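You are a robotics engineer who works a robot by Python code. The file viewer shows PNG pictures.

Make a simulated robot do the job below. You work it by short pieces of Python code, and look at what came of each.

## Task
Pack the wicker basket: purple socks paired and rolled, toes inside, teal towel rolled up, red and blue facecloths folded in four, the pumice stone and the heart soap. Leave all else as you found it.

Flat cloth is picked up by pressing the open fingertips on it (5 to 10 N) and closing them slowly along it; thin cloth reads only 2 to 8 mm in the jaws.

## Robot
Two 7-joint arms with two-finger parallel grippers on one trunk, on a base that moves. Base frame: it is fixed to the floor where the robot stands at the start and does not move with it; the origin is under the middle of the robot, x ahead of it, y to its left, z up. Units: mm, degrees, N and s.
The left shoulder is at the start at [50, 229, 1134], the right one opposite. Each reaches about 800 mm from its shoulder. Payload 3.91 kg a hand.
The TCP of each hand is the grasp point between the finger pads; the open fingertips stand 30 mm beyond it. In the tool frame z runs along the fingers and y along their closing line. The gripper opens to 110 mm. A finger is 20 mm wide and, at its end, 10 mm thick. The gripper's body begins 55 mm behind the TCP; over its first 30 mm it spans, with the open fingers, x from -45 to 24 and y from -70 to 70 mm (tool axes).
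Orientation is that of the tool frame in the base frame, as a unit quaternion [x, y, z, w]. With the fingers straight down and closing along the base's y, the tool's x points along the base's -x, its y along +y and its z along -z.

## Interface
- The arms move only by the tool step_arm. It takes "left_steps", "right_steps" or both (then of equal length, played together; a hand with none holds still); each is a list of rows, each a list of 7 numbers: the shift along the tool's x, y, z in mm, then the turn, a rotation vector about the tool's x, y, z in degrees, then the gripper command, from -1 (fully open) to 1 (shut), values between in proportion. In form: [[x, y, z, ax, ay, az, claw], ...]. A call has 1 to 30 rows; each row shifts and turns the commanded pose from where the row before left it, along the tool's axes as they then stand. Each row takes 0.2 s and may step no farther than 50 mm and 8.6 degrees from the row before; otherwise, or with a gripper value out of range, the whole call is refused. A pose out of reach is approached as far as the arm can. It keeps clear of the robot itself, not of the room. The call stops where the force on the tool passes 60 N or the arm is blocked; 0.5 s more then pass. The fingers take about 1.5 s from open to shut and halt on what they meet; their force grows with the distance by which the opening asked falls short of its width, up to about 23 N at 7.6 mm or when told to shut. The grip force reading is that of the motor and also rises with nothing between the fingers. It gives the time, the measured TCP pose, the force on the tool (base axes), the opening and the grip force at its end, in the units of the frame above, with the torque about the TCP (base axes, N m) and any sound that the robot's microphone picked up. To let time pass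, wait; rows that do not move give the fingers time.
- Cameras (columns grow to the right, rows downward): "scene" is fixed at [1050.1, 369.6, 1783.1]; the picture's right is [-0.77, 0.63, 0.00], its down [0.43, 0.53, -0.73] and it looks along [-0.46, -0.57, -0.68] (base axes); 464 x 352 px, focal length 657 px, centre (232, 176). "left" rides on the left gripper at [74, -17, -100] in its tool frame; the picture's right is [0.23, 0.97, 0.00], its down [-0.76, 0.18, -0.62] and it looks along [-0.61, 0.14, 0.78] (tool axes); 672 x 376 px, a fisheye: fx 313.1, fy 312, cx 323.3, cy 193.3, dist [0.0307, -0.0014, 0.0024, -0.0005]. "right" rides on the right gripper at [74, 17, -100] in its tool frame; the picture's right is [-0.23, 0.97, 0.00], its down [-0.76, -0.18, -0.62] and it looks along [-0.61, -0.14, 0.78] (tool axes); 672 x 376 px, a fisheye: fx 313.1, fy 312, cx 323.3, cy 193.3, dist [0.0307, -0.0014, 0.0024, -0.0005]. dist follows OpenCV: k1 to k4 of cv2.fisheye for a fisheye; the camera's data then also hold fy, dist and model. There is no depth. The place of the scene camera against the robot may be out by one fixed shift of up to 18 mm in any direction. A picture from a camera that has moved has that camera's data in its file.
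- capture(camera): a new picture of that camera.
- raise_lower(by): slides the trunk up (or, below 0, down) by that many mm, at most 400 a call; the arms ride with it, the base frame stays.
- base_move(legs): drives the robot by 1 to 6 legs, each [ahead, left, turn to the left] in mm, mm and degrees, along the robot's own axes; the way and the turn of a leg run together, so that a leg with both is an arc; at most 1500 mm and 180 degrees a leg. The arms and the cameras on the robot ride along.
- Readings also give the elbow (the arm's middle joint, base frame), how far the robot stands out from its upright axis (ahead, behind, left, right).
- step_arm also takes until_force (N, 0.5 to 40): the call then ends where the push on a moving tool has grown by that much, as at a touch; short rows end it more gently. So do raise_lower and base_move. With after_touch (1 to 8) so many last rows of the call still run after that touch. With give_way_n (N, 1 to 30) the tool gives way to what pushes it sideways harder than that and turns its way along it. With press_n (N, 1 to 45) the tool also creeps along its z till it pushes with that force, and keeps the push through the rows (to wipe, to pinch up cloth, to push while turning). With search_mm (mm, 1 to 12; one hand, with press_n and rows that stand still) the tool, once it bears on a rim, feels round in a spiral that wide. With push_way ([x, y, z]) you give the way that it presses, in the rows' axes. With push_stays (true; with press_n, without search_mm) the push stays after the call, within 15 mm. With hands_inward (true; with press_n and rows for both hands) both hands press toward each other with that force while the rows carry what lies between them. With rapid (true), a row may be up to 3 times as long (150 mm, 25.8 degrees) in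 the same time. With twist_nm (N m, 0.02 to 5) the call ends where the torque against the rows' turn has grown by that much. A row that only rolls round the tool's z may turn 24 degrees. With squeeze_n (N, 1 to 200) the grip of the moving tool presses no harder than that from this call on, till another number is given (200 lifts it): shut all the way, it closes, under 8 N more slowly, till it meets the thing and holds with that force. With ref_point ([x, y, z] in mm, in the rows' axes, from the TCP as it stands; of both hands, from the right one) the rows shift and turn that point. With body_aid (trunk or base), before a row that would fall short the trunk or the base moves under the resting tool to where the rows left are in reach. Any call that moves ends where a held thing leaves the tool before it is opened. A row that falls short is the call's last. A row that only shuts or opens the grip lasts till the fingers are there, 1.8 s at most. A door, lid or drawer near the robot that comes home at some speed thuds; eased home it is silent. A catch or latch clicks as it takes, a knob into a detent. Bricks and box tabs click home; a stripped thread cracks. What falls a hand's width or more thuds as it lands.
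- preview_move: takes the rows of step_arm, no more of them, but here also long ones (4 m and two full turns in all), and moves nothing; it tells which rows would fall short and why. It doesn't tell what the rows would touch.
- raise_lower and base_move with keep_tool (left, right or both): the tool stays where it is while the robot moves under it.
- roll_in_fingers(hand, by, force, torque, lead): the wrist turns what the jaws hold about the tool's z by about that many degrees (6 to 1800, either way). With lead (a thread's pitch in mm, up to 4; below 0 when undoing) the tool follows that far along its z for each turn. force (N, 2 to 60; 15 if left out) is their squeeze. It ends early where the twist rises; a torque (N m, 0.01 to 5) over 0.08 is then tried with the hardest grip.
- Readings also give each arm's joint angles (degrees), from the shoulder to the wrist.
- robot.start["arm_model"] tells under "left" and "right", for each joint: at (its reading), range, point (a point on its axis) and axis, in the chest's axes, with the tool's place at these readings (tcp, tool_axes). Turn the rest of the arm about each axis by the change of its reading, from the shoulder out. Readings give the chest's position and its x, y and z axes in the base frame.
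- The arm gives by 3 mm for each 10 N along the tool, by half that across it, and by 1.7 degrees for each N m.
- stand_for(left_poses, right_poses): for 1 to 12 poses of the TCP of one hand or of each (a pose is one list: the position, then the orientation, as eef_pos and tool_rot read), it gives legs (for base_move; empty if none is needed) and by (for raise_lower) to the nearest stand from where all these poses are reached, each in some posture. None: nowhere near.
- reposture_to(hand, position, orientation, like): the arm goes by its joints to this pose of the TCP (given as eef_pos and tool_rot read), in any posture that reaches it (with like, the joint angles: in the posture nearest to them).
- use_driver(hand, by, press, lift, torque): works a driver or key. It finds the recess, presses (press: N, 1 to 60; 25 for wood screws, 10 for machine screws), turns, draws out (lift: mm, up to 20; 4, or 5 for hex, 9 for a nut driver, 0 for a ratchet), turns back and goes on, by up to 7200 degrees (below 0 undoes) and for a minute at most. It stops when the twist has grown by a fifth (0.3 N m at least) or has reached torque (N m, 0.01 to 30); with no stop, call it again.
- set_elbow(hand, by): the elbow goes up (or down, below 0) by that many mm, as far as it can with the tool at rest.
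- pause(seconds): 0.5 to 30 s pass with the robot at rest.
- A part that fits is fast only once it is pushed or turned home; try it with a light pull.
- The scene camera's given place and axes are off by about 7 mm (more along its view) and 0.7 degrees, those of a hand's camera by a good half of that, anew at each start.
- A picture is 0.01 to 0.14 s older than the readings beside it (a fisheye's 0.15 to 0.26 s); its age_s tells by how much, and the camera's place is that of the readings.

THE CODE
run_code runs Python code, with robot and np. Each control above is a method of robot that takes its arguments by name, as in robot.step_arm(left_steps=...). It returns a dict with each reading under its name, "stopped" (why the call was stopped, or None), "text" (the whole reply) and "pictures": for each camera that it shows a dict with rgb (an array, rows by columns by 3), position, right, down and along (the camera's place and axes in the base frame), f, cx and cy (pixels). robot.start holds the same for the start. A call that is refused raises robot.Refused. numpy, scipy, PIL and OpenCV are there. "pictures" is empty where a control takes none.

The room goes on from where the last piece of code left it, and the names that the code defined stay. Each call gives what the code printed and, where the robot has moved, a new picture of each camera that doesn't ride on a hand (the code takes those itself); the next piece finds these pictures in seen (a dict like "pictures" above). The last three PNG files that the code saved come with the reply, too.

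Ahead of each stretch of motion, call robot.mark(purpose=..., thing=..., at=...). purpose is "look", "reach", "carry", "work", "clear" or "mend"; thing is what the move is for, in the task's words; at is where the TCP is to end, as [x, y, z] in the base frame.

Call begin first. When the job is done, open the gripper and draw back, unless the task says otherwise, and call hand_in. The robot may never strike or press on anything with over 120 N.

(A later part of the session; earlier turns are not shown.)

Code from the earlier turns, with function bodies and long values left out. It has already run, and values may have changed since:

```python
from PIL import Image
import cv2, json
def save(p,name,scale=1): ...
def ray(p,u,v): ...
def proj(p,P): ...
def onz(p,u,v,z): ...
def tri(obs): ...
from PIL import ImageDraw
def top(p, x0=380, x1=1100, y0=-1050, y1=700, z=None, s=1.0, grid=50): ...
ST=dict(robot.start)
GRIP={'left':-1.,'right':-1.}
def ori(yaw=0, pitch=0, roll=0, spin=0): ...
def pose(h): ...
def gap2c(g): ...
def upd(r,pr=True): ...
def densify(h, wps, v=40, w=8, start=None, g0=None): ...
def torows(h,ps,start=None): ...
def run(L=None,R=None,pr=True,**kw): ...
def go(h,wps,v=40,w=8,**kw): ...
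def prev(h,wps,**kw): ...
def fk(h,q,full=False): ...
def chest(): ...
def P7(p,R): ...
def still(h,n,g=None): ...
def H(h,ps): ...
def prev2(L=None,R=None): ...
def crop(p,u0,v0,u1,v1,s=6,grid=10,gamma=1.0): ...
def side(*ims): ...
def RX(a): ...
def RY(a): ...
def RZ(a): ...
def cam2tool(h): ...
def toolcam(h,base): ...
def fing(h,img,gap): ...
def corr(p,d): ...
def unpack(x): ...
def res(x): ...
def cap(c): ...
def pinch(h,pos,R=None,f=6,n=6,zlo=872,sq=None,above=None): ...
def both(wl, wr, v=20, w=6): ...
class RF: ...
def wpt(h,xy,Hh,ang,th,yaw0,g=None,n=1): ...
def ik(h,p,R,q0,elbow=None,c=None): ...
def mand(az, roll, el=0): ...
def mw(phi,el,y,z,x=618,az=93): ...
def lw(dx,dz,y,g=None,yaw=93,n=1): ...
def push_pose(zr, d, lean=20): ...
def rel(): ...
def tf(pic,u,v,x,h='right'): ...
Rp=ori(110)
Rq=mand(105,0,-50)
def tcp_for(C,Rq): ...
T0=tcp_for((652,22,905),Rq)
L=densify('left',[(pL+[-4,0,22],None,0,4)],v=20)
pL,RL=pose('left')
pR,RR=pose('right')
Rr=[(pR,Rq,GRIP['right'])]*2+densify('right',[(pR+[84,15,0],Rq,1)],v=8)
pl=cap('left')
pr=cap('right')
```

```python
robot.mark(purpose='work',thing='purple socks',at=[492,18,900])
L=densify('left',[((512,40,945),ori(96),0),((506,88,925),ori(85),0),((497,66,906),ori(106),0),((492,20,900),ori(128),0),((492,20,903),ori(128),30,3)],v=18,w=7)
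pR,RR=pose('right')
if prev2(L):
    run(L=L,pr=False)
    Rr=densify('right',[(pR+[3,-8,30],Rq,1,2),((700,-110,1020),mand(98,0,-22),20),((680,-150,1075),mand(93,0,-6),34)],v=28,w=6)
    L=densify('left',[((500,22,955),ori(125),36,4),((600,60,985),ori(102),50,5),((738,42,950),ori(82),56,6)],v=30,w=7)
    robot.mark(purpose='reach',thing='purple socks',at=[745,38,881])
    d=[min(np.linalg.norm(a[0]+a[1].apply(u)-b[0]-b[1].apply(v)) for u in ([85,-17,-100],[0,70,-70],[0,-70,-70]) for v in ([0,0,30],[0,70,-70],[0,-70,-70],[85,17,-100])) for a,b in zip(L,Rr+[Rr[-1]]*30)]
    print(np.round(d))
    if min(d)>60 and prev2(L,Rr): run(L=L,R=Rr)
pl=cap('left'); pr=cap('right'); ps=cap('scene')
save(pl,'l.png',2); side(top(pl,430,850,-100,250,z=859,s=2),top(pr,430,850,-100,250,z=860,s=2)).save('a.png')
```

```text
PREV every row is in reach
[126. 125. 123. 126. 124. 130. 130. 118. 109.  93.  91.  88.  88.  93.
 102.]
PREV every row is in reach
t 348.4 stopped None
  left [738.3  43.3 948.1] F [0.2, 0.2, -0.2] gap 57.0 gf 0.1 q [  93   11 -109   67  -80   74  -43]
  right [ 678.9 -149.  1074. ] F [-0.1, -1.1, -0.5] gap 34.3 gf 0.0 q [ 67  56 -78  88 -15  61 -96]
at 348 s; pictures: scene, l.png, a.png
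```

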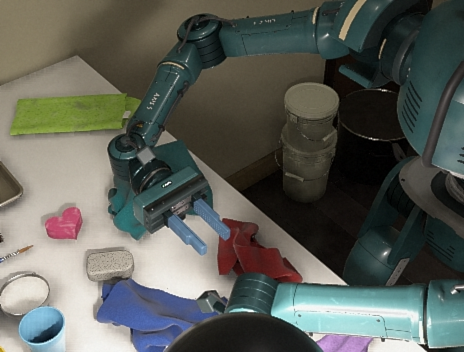

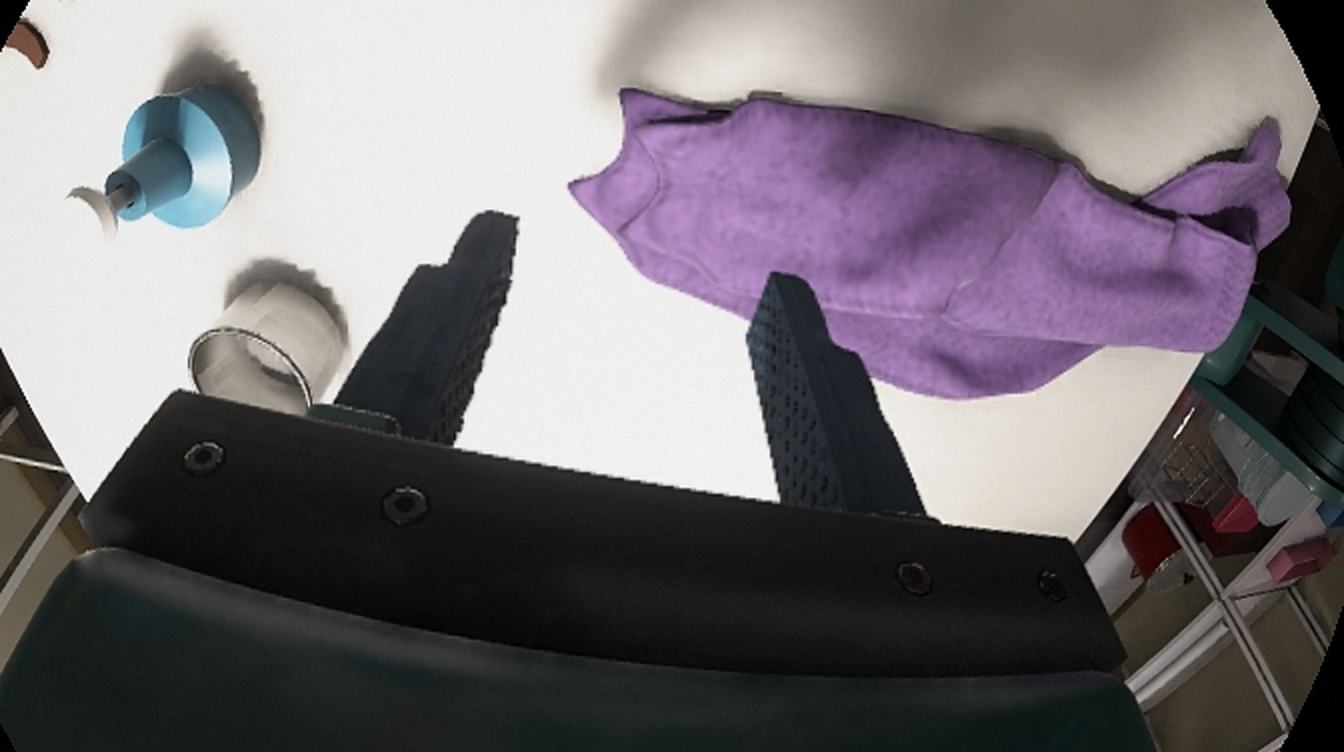

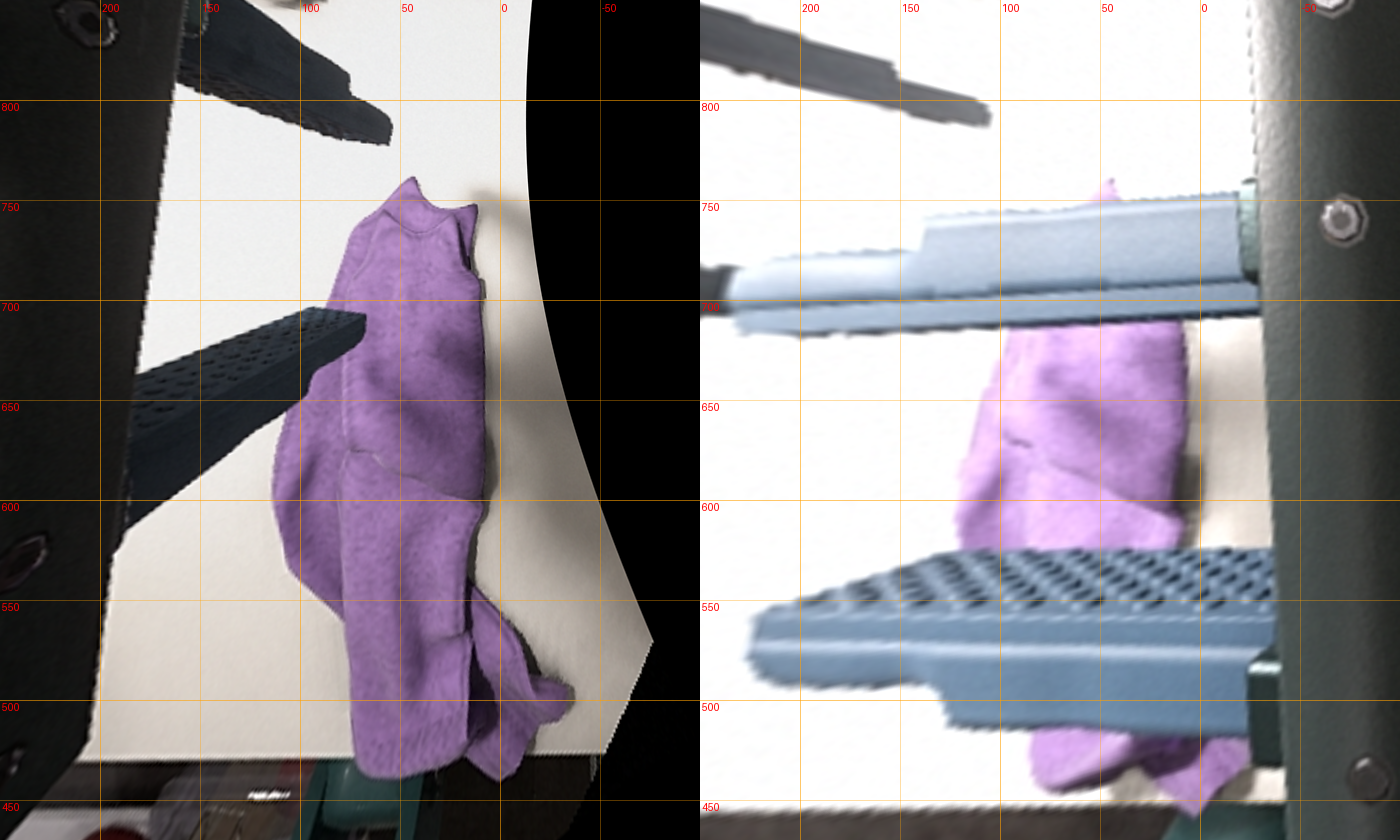

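```python
fl=RF('left',(737,41),-6,84)
Rp=fl.R(4)
tp=fl.wp(0,14,4)[0]
go('left',[(tp,Rp,56)],v=25,pr=False)
r=pinch('left',tp[:2],Rp,f=6,n=7,zlo=872)
r=run(L=still('left',2,0)) if ST['left_grip_force']<15 else r
pl0=cap('left')
print(ST['left_finger_gap'],ST['left_grip_force'])
if ST['left_finger_gap']>3.5:
    robot.mark(purpose='carry',thing='purple socks',at=[640,45,1150])
    L=densify('left',[(tp+[-6,0,25],Rp,0),((680,42,1010),ori(88),0),((640,45,1150),ori(93),0)],v=22,w=5)
    if prev2(L): run(L=L)
pl=cap('left'); pr=cap('right'); ps=cap('scene')
save(pl0,'a.png',1.5); save(pr,'r.png',2); save(ps,'s.png',2)
```

```text
t 353.6 stopped None
  left [739.4  41.2 883.1] F [-0.8, 0.6, 6.0] gap 4.6 gf 23.5 q [  84    6 -110   56  -80   73  -47]
  right [ 678.5 -149.1 1074.2] F [-0.1, -1.0, -0.1] gap 34.3 gf 0.2 q [ 67  56 -78  88 -15  61 -96]
4.6 23.5
PREV every row is in reach
t 356.9 stopped None
  left [ 639.7   43.8 1147.2] F [0.1, 0.1, -0.5] gap 4.6 gf 23.5 q [114  21 -98  92 -68  90 -17]
  right [ 679.  -149.1 1073.9] F [-0.4, -1.2, -0.2] gap 34.3 gf 0.2 q [ 67  56 -78  88 -15  61 -96]
at 357 s; pictures: scene, a.png, r.png, s.png
```

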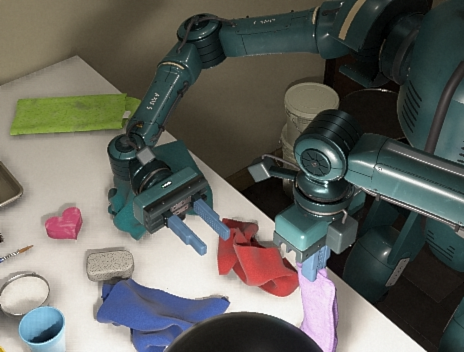

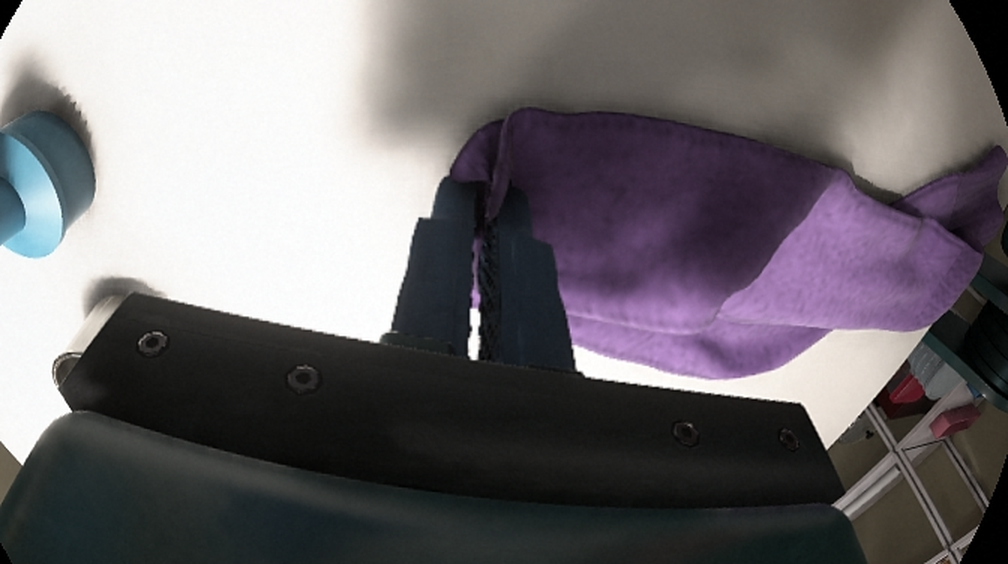

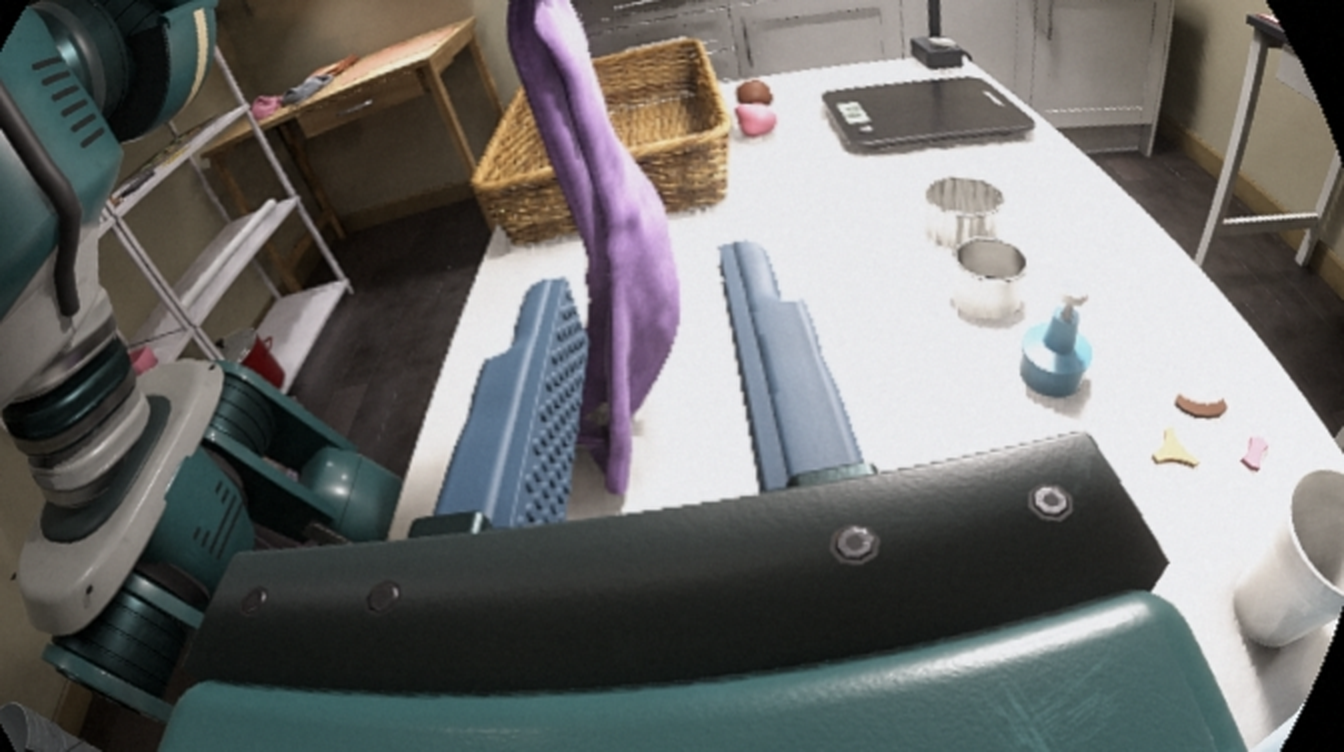

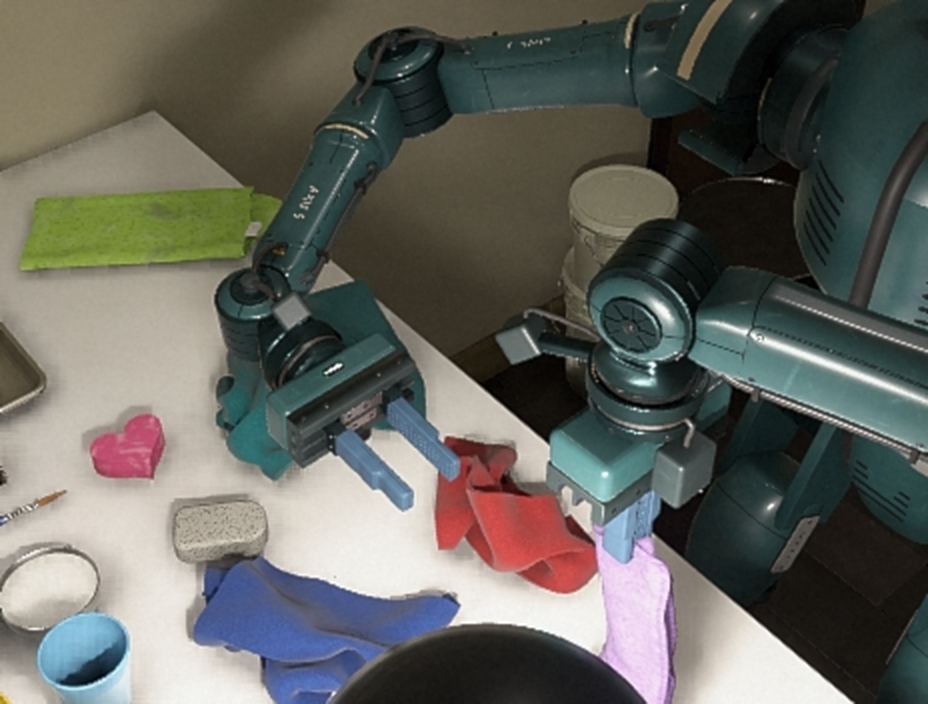

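```python
def face(pic,x,y0,y1,z0,z1,s=3,grid=20):
    ys=np.arange(y1,y0,-1/s);zs=np.arange(z1,z0,-1/s);Y,Z=np.meshgrid(ys,zs)
    uv=proj(pic,np.stack([np.full_like(Y,x),Y,Z],-1)).astype(np.float32)
    im=Image.fromarray(cv2.remap(pic['rgb'],uv[...,0],uv[...,1],cv2.INTER_CUBIC));d=ImageDraw.Draw(im,'RGBA')
    for z in range(-(-z0//grid)*grid,z1,grid): d.line([(0,(z1-z)*s),(im.width,(z1-z)*s)],fill=(255,160,0,90));d.text((2,(z1-z)*s),str(z),fill=(255,0,0,255))
    for y in range(-(-y0//grid)*grid,y1,grid): d.line([((y1-y)*s,0),((y1-y)*s,im.height)],fill=(255,160,0,90));d.text(((y1-y)*s+2,2),str(y),fill=(255,0,0,255))
    return im
side(face(ps,645,-60,140,920,1200),crop(ps,280,240,360,352,7,10)).save('a.png'); save(pl,'l.png',2)
```

```text
at 357 s; pictures: a.png, l.png
```

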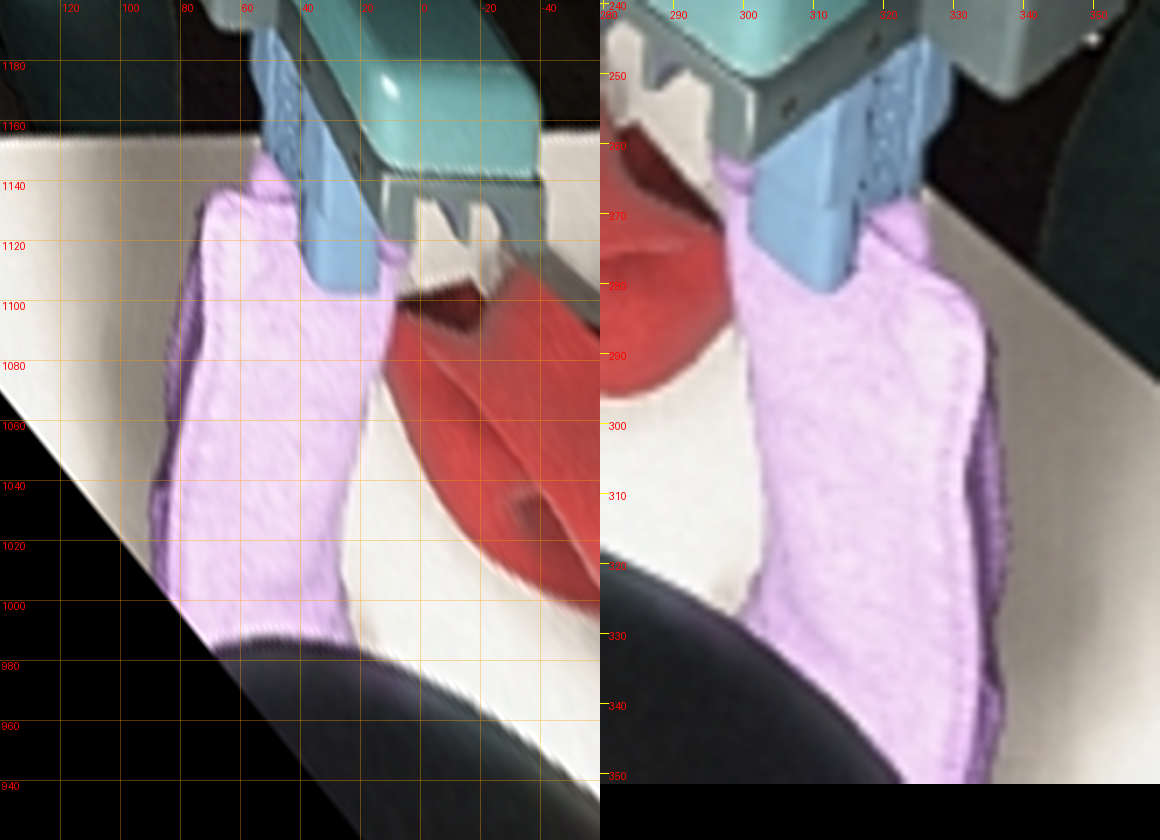

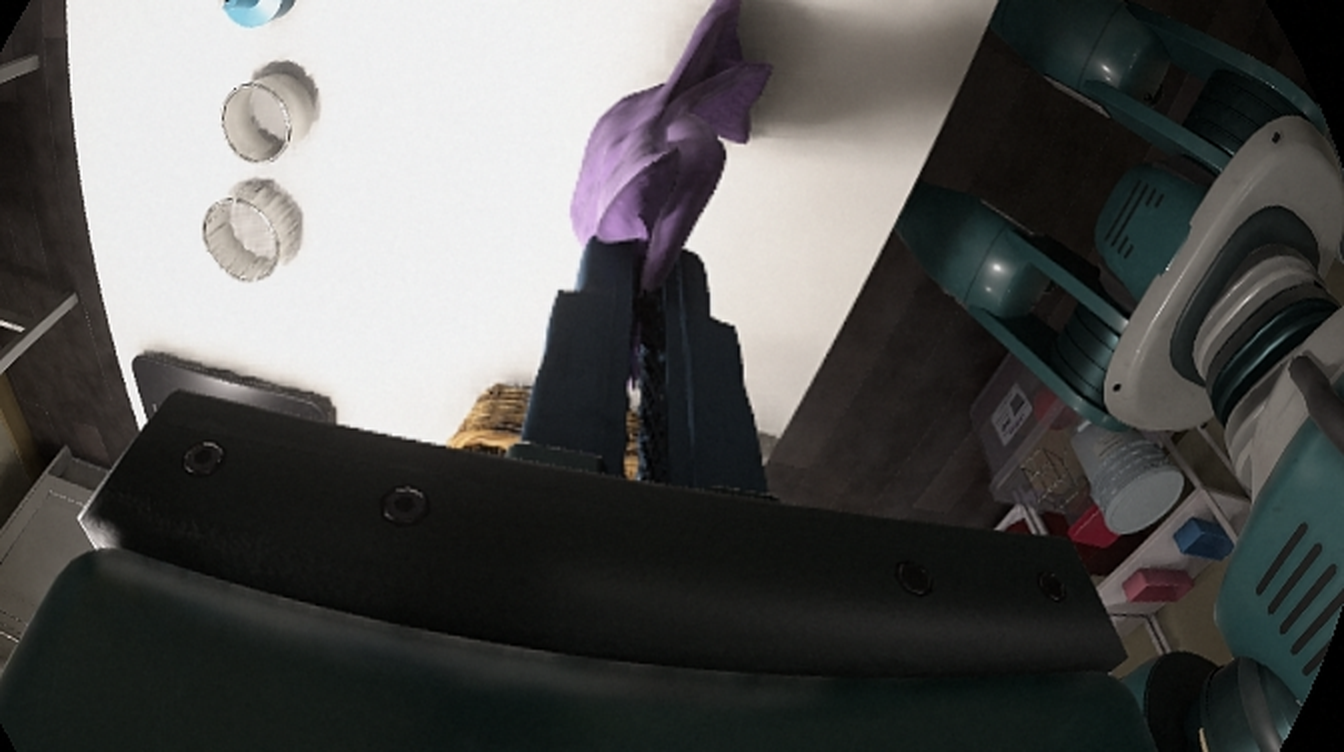

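```python
Rm=mand(93,0,8)
robot.mark(purpose='reach',thing='purple socks',at=[641,20,1100])
Rr=densify('right',[((646,-45,1090),Rm,40)],v=25,w=5)
if prev2(None,Rr): run(R=Rr)
pl=cap('left'); pr=cap('right'); ps=cap('scene')
save(pr,'r.png',2); side(face(ps,645,-60,140,920,1200),crop(ps,240,220,360,352,6,10)).save('a.png'); save(pl,'l.png',2)
```

```text
PREV every row is in reach
t 358.6 stopped None
  left [ 639.3   43.7 1146.8] F [0.3, 0.1, -0.4] gap 4.6 gf 22.9 q [114  21 -98  93 -68  90 -17]
  right [ 645.4  -45.1 1089.8] F [-0.5, -1.6, -0.5] gap 40.2 gf 0.0 q [  58   47  -73   97   -6   46 -104]
at 359 s; pictures: scene, r.png, a.png, l.png
```

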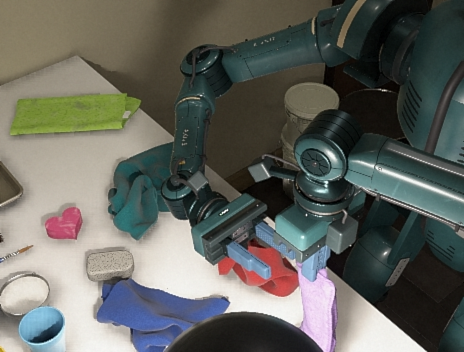

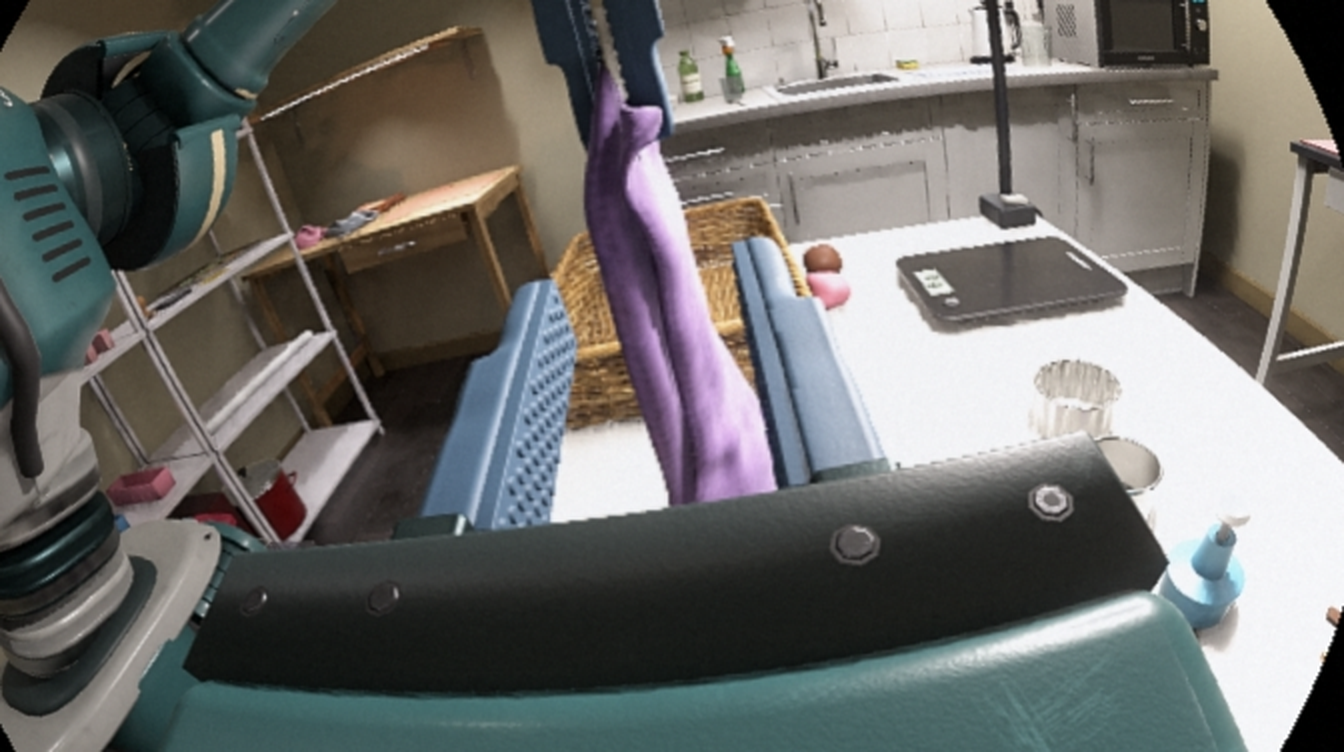

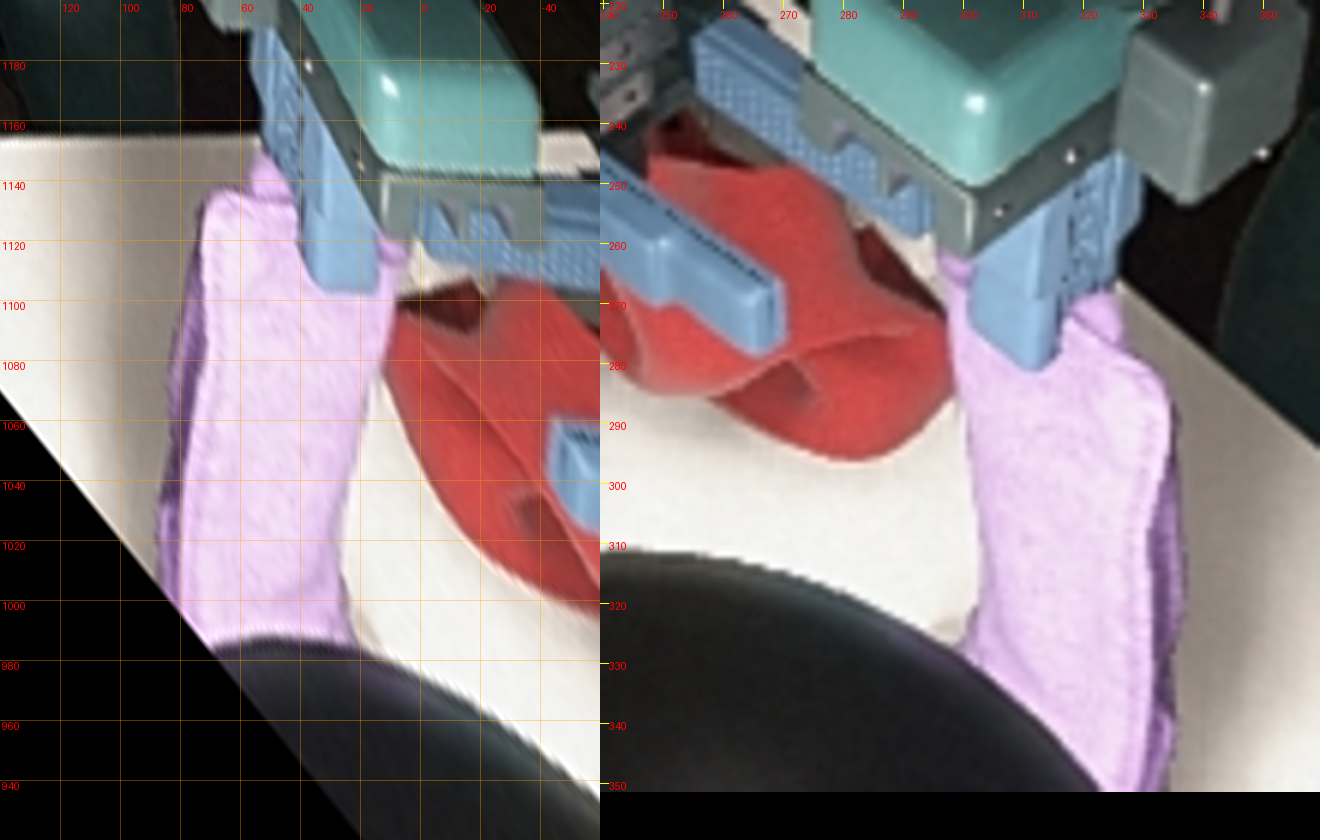

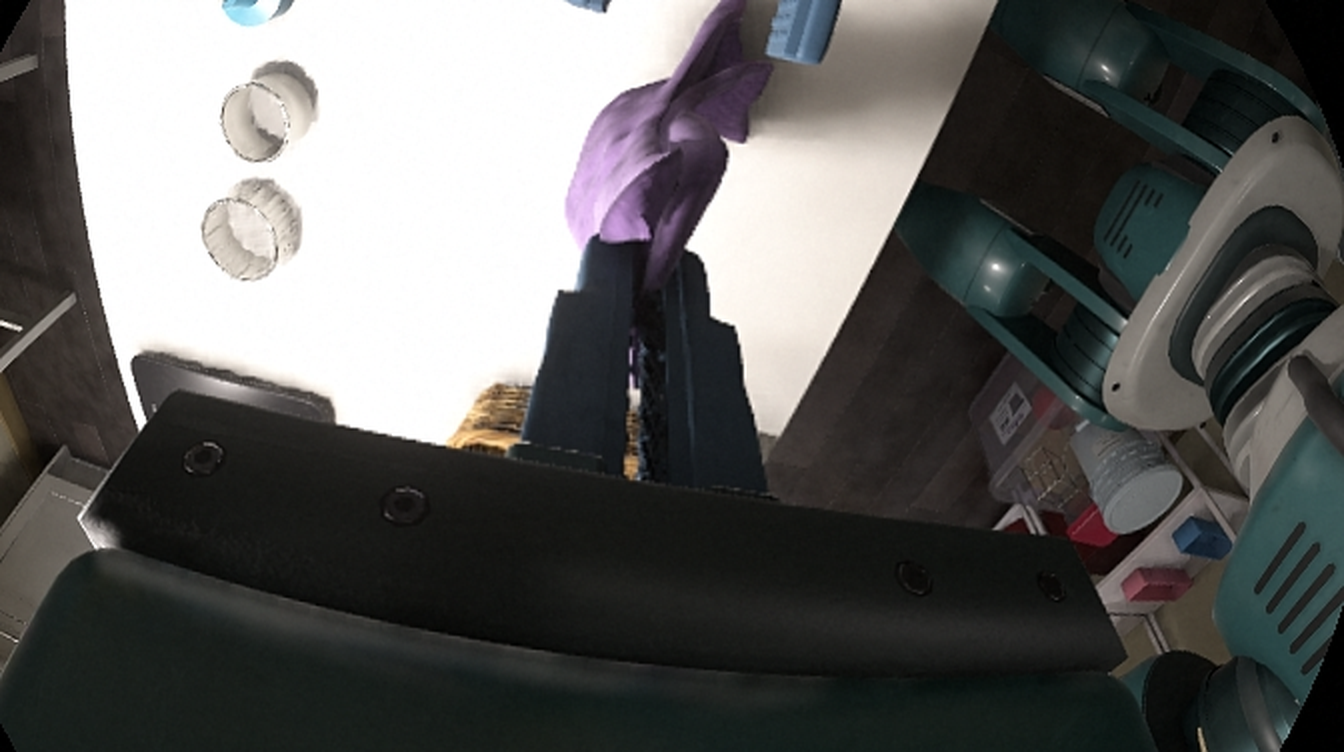

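```python
pR,RR=pose('right');pL,RL=pose('left')
# right +x-side fingertip seen by the scene camera, left +x-side fingertip likewise
for nm,(p_,R_) in (('right',(pR,RR)),('left',(pL,RL))):
    g=ST[nm+'_finger_gap']/2
    for s in (1,-1):
        for xx in (10,-10):
            P=p_+R_.apply([xx,s*(g+10),30]); print(nm,s,xx,P.round(),proj(ps,P).round(1),proj(pr,P).round(1),proj(pl,P).round(1))
print(tri([(ps,301.5,276.5),(pr,336,68)]))
print('near edge',tri([(ps,299,287),(pr,318,110)]),tri([(ps,301,297),(pr,333,150)]))
```

```text
right 1 10 [ 674.  -15. 1104.] [269.3 270.1] [385.3 118.2] [278.9 -11.4]
right 1 -10 [ 674.  -13. 1084.] [270.3 280.7] [390.3 155.3] [284.1  -7.1]
right -1 10 [ 614.  -18. 1104.] [300.6 246.5] [257.3 144.2] [417.4  23.7]
right -1 -10 [ 614.  -16. 1084.] [301.2 257. ] [270.7 177.7] [405.6  23.3]
left 1 10 [ 628.   33. 1117.] [321.3 268.4] [296.4  87.9] [351.7 127.1]
left 1 -10 [ 627.   53. 1117.] [333.  277.4] [300.   81.8] [340.2 163.3]
left -1 10 [ 652.   34. 1117.] [308.4 278.7] [336.9  78.9] [297.5 115.2]
left -1 -10 [ 651.   54. 1117.] [320.1 287.9] [336.9  73.6] [289.7 153. ]
(array([ 656.2,   28.4, 1122.5]), [3.1, 3.1])
near edge (array([ 647.6,   23.8, 1097.8]), [10.4, 10.4]) (array([ 647. ,   26.3, 1072.5]), [6.4, 6.4])
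at 359 s; pictures: none, as the robot has not moved
```

```python
Rr=densify('right',[((644,0,1100),Rm,38),((643,26.5,1103),Rm,36)],v=14,w=5)
r=run(R=Rr,until_force=6)
if not r['stopped']:
    run(R=still('right',1,0),squeeze_n=200)
    print(ST['right_finger_gap'],ST['right_grip_force'])
pl=cap('left'); pr=cap('right'); ps=cap('scene')
save(pr,'r.png',2); side(face(ps,645,-60,140,920,1200),crop(ps,260,220,360,352,6,10)).save('a.png'); save(pl,'l.png',2)
```

```text
t 362.0 stopped None
  left [ 639.1   43.9 1146.5] F [0.3, 0.0, -0.4] gap 4.6 gf 22.7 q [114  21 -98  93 -68  90 -17]
  right [ 642.7   26.6 1103.5] F [0.0, -1.6, -0.5] gap 37.3 gf 0.0 q [  60   38  -75   98  -10   37 -101]
t 363.0 stopped None
  left [ 640.    43.7 1146.8] F [2.9, 0.1, -0.4] gap 4.6 gf 23.4 q [114  21 -98  93 -68  90 -17]
  right [ 641.9   26.5 1103.6] F [-2.6, -1.7, -0.8] gap 4.1 gf 23.2 q [  60   38  -75   98  -10   37 -101]
4.1 23.2
at 363 s; pictures: scene, r.png, a.png, l.png
```

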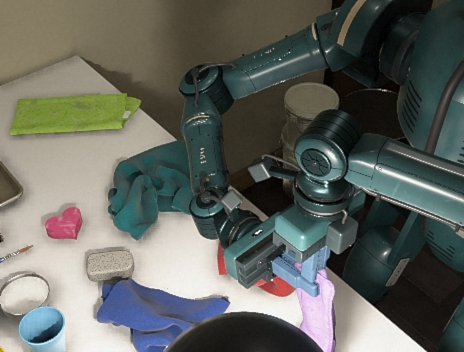

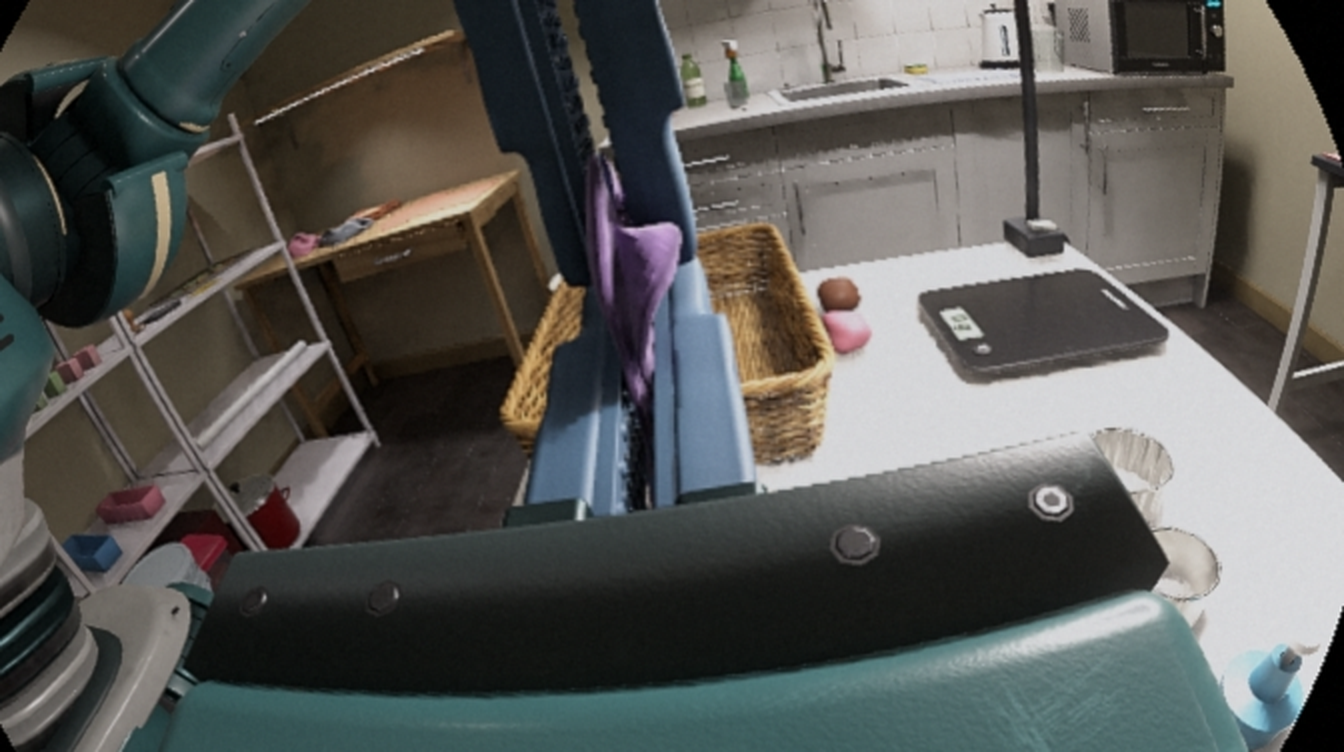

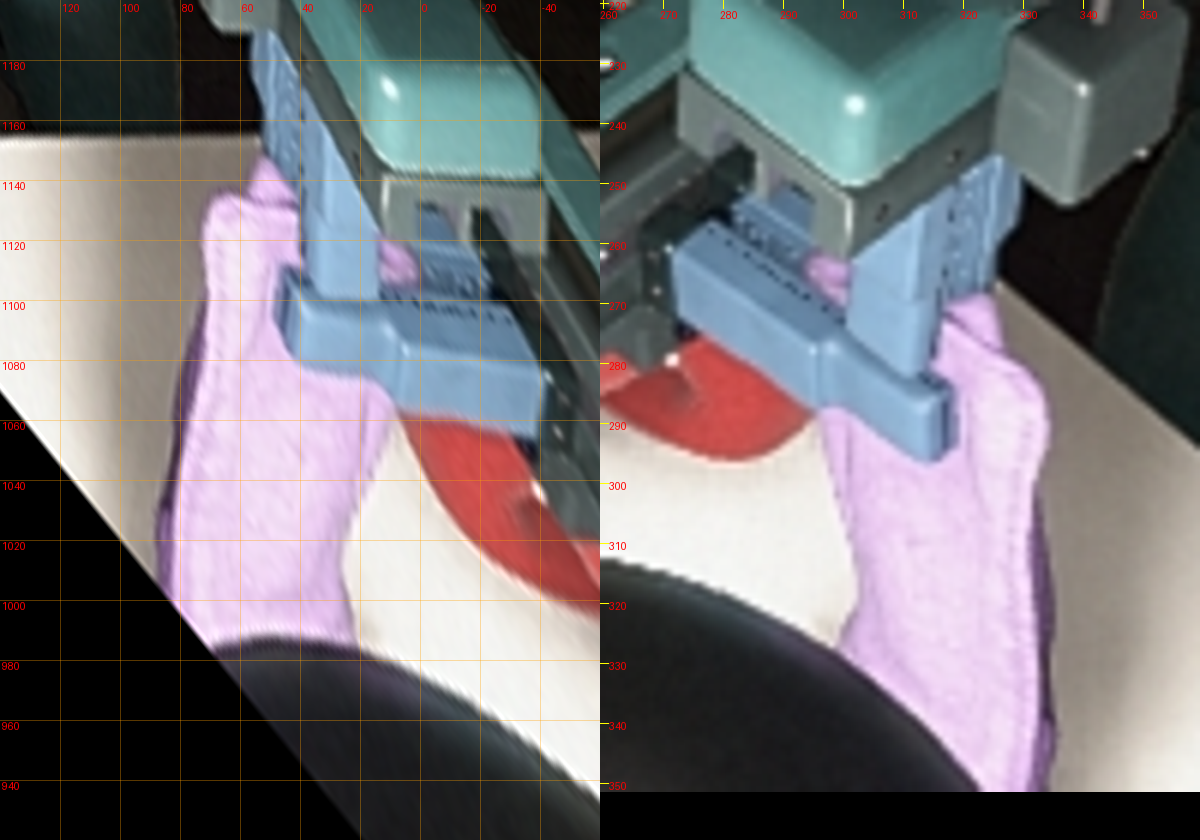

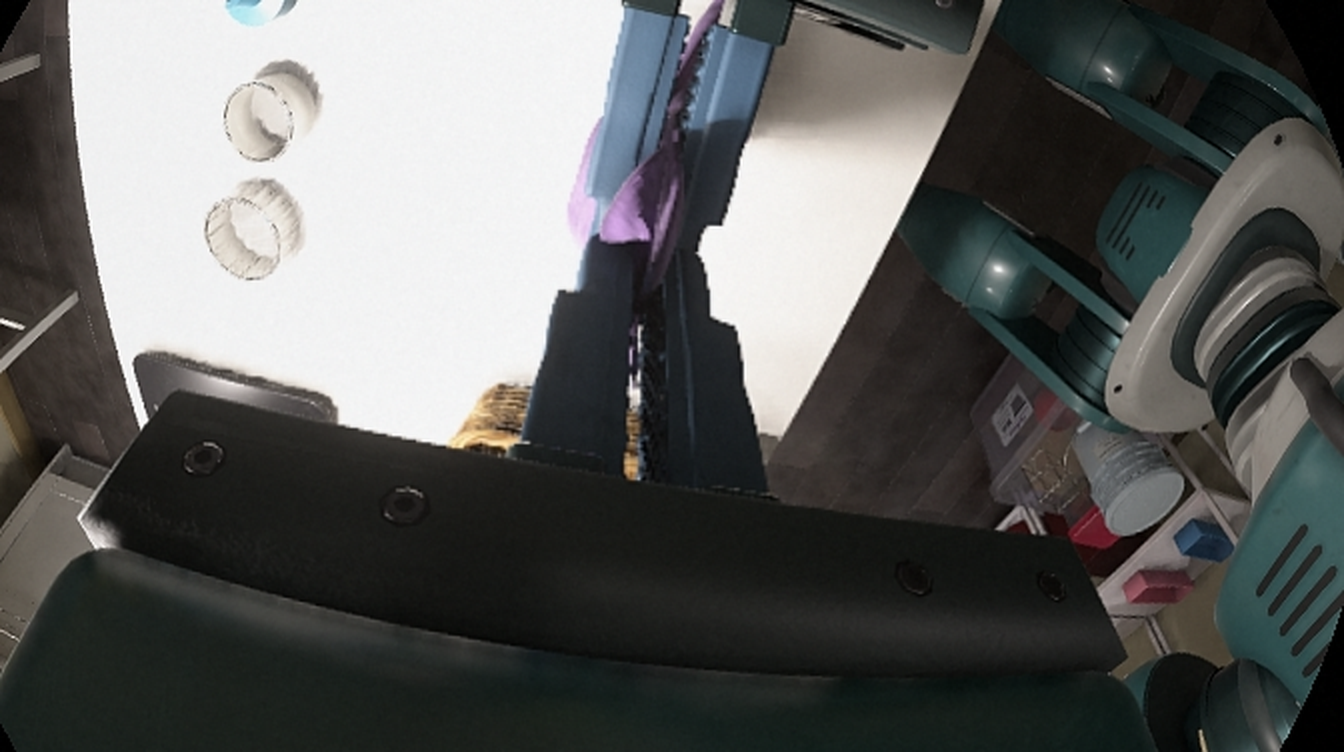

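```python
pL,RL=pose('left');pR,RR=pose('right')
print(np.degrees((mand(-87,0,-90).inv()*RL).magnitude()))
L=densify('left',[(pL+[0,0,3],RL,26,3),(pL+[0,12,42],RL,30,3),((635,130,1185),mand(-87,-20,-65),40),((620,170,1120),mand(-87,-100,-25),50),((612,135,1030),mand(-87,-180,0),56)],v=30,w=8)
Rr=densify('right',[(pR,Rm,0,9),((632,18,1150),mand(93,70,8),0),((612,5,1240),mand(93,215,8),0)],v=20,w=8)
print(len(L),len(Rr),prev2(L,Rr))
```

```text
0.4205271845739601
PREV every row is in reach
32 37 True
at 363 s; pictures: scene
```

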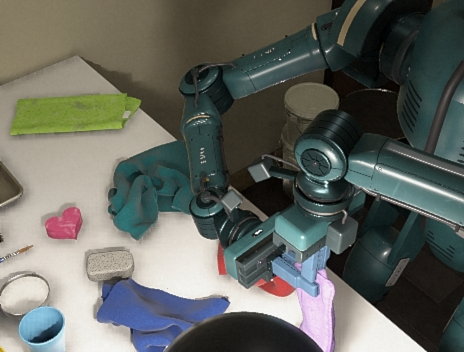

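```python
from scipy.spatial import cKDTree
def boxpts(x0,x1,y0,y1,z0,z1,d=10):
    a=[np.linspace(u,v,max(2,int(np.ceil((v-u)/d))+1)) for u,v in ((x0,x1),(y0,y1),(z0,z1))]
    G=np.stack(np.meshgrid(*a),-1).reshape(-1,3)
    m=(G[:,0]==x0)|(G[:,0]==x1)|(G[:,1]==y0)|(G[:,1]==y1)|(G[:,2]==z0)|(G[:,2]==z1);return G[m]
def handbody(h):
    s=-17 if h=='left' else 17
    th=np.linspace(0,2*np.pi,24);cyl=np.array([[45*np.cos(t),45*np.sin(t),z] for t in th for z in range(-235,-125,12)])
    return np.vstack([boxpts(-45,24,-70,70,-85,-55),boxpts(-45,24,-55,55,-130,-85),boxpts(55,100,s-22,s+22,-135,-92),boxpts(24,90,s-10,s+10,-150,-125),cyl])
HB={h:handbody(h) for h in ('left','right')}
def c2gap(c): return (1-c)*55
def fing(g): return np.vstack([boxpts(-10,10,g/2,g/2+10,2,30,6),boxpts(-10,10,-g/2-10,-g/2,2,30,6),boxpts(-10,10,g/2,g/2+16,-55,2,8),boxpts(-10,10,-g/2-16,-g/2,-55,2,8)])
def hpts(h,ps,fingers=True):
    P=np.vstack([HB[h],fing(c2gap(ps[2]))]) if fingers else HB[h]
    return ps[0]+ps[1].apply(P)+(np.array([2,-7,6]) if h=='left' else 0)
BASK=np.vstack([boxpts(455,700,272,285,860,946,8),boxpts(455,700,627,640,860,946,8),boxpts(455,468,272,640,860,946,8),boxpts(687,700,272,640,860,946,8)])
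def clear(L=None,R=None,verbose=True):
    L=L or [(*pose('left'),GRIP['left'])];R=R or [(*pose('right'),GRIP['right'])]
    n=max(len(L),len(R));L=list(L)+[L[-1]]*(n-len(L));R=list(R)+[R[-1]]*(n-len(R));out=[];tb=cKDTree(BASK)
    for a,b in zip(L,R):
        A=hpts('left',a);B=hpts('right',b)
        out.append((cKDTree(A).query(B)[0].min(),hpts('left',a,False)[:,2].min()-857,hpts('right',b,False)[:,2].min()-857,min(tb.query(A)[0].min(),tb.query(B)[0].min())))
    o=np.array(out)
    if verbose: print('min hand-hand %.0f (row %d), body over table L %.0f R %.0f, basket %.0f (row %d)'%(o[:,0].min(),o[:,0].argmin(),o[:,1].min(),o[:,2].min(),o[:,3].min(),o[:,3].argmin()))
    return o
o=clear(L,Rr);print(o[:,0].round())
if o[6:,0].min()>15 and o[:,3].min()>15:
    robot.mark(purpose='work',thing='purple socks',at=[612,5,1240])
    run(L=L,R=Rr)
    pl=cap('left'); pr=cap('right'); ps=cap('scene')
    save(pr,'r.png',2); save(ps,'s.png',2); save(pl,'l.png',2)
```

```text
min hand-hand 7 (row 0), body over table L 79 R 170, basket 2 (row 31)
[  7.   8.   9.  22.  34.  47.  48.  51.  57.  63.  58.  55.  53.  52.
  52.  53.  56.  59.  63.  69.  75.  75.  77.  81.  87.  96. 107. 120.
 134. 149. 163. 175. 180. 182. 186. 190. 188.]
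at 363 s; pictures: none, as the robot has not moved
```

```python
L=densify('left',[(pL+[0,0,3],RL,26,3),(pL+[0,12,42],RL,30,3),((635,125,1185),mand(-87,-20,-65),40),((620,140,1120),mand(-87,-100,-25),50),((612,85,1035),mand(-87,-180,0),56)],v=30,w=8)
Rr=densify('right',[(pR,Rm,0,9),((632,0,1150),mand(93,70,8),0),((612,-45,1240),mand(93,215,8),0)],v=20,w=8)
o=clear(L,Rr)
if o[6:,0].min()>15 and o[:,3].min()>15 and prev2(L,Rr):
    robot.mark(purpose='work',thing='purple socks',at=[612,-45,1240])
    run(L=L,R=Rr)
    pl=cap('left'); pr=cap('right'); ps=cap('scene')
    save(pr,'r.png',2); save(ps,'s.png',2); save(pl,'l.png',2)
```

```text
min hand-hand 7 (row 0), body over table L 84 R 170, basket 39 (row 29)
PREV every row is in reach
t 371.8 stopped None
  left [ 611.5   85.5 1034.3] F [-0.1, 0.8, -0.6] gap 55.7 gf 0.1 q [  72   59 -100  107   11   40   55]
  right [ 613.6  -44.8 1239.9] F [-0.1, -1.5, -0.6] gap 4.1 gf 22.8 q [ 119   49 -126  112   45   46   90]
at 372 s; pictures: scene, r.png, s.png, l.png
```

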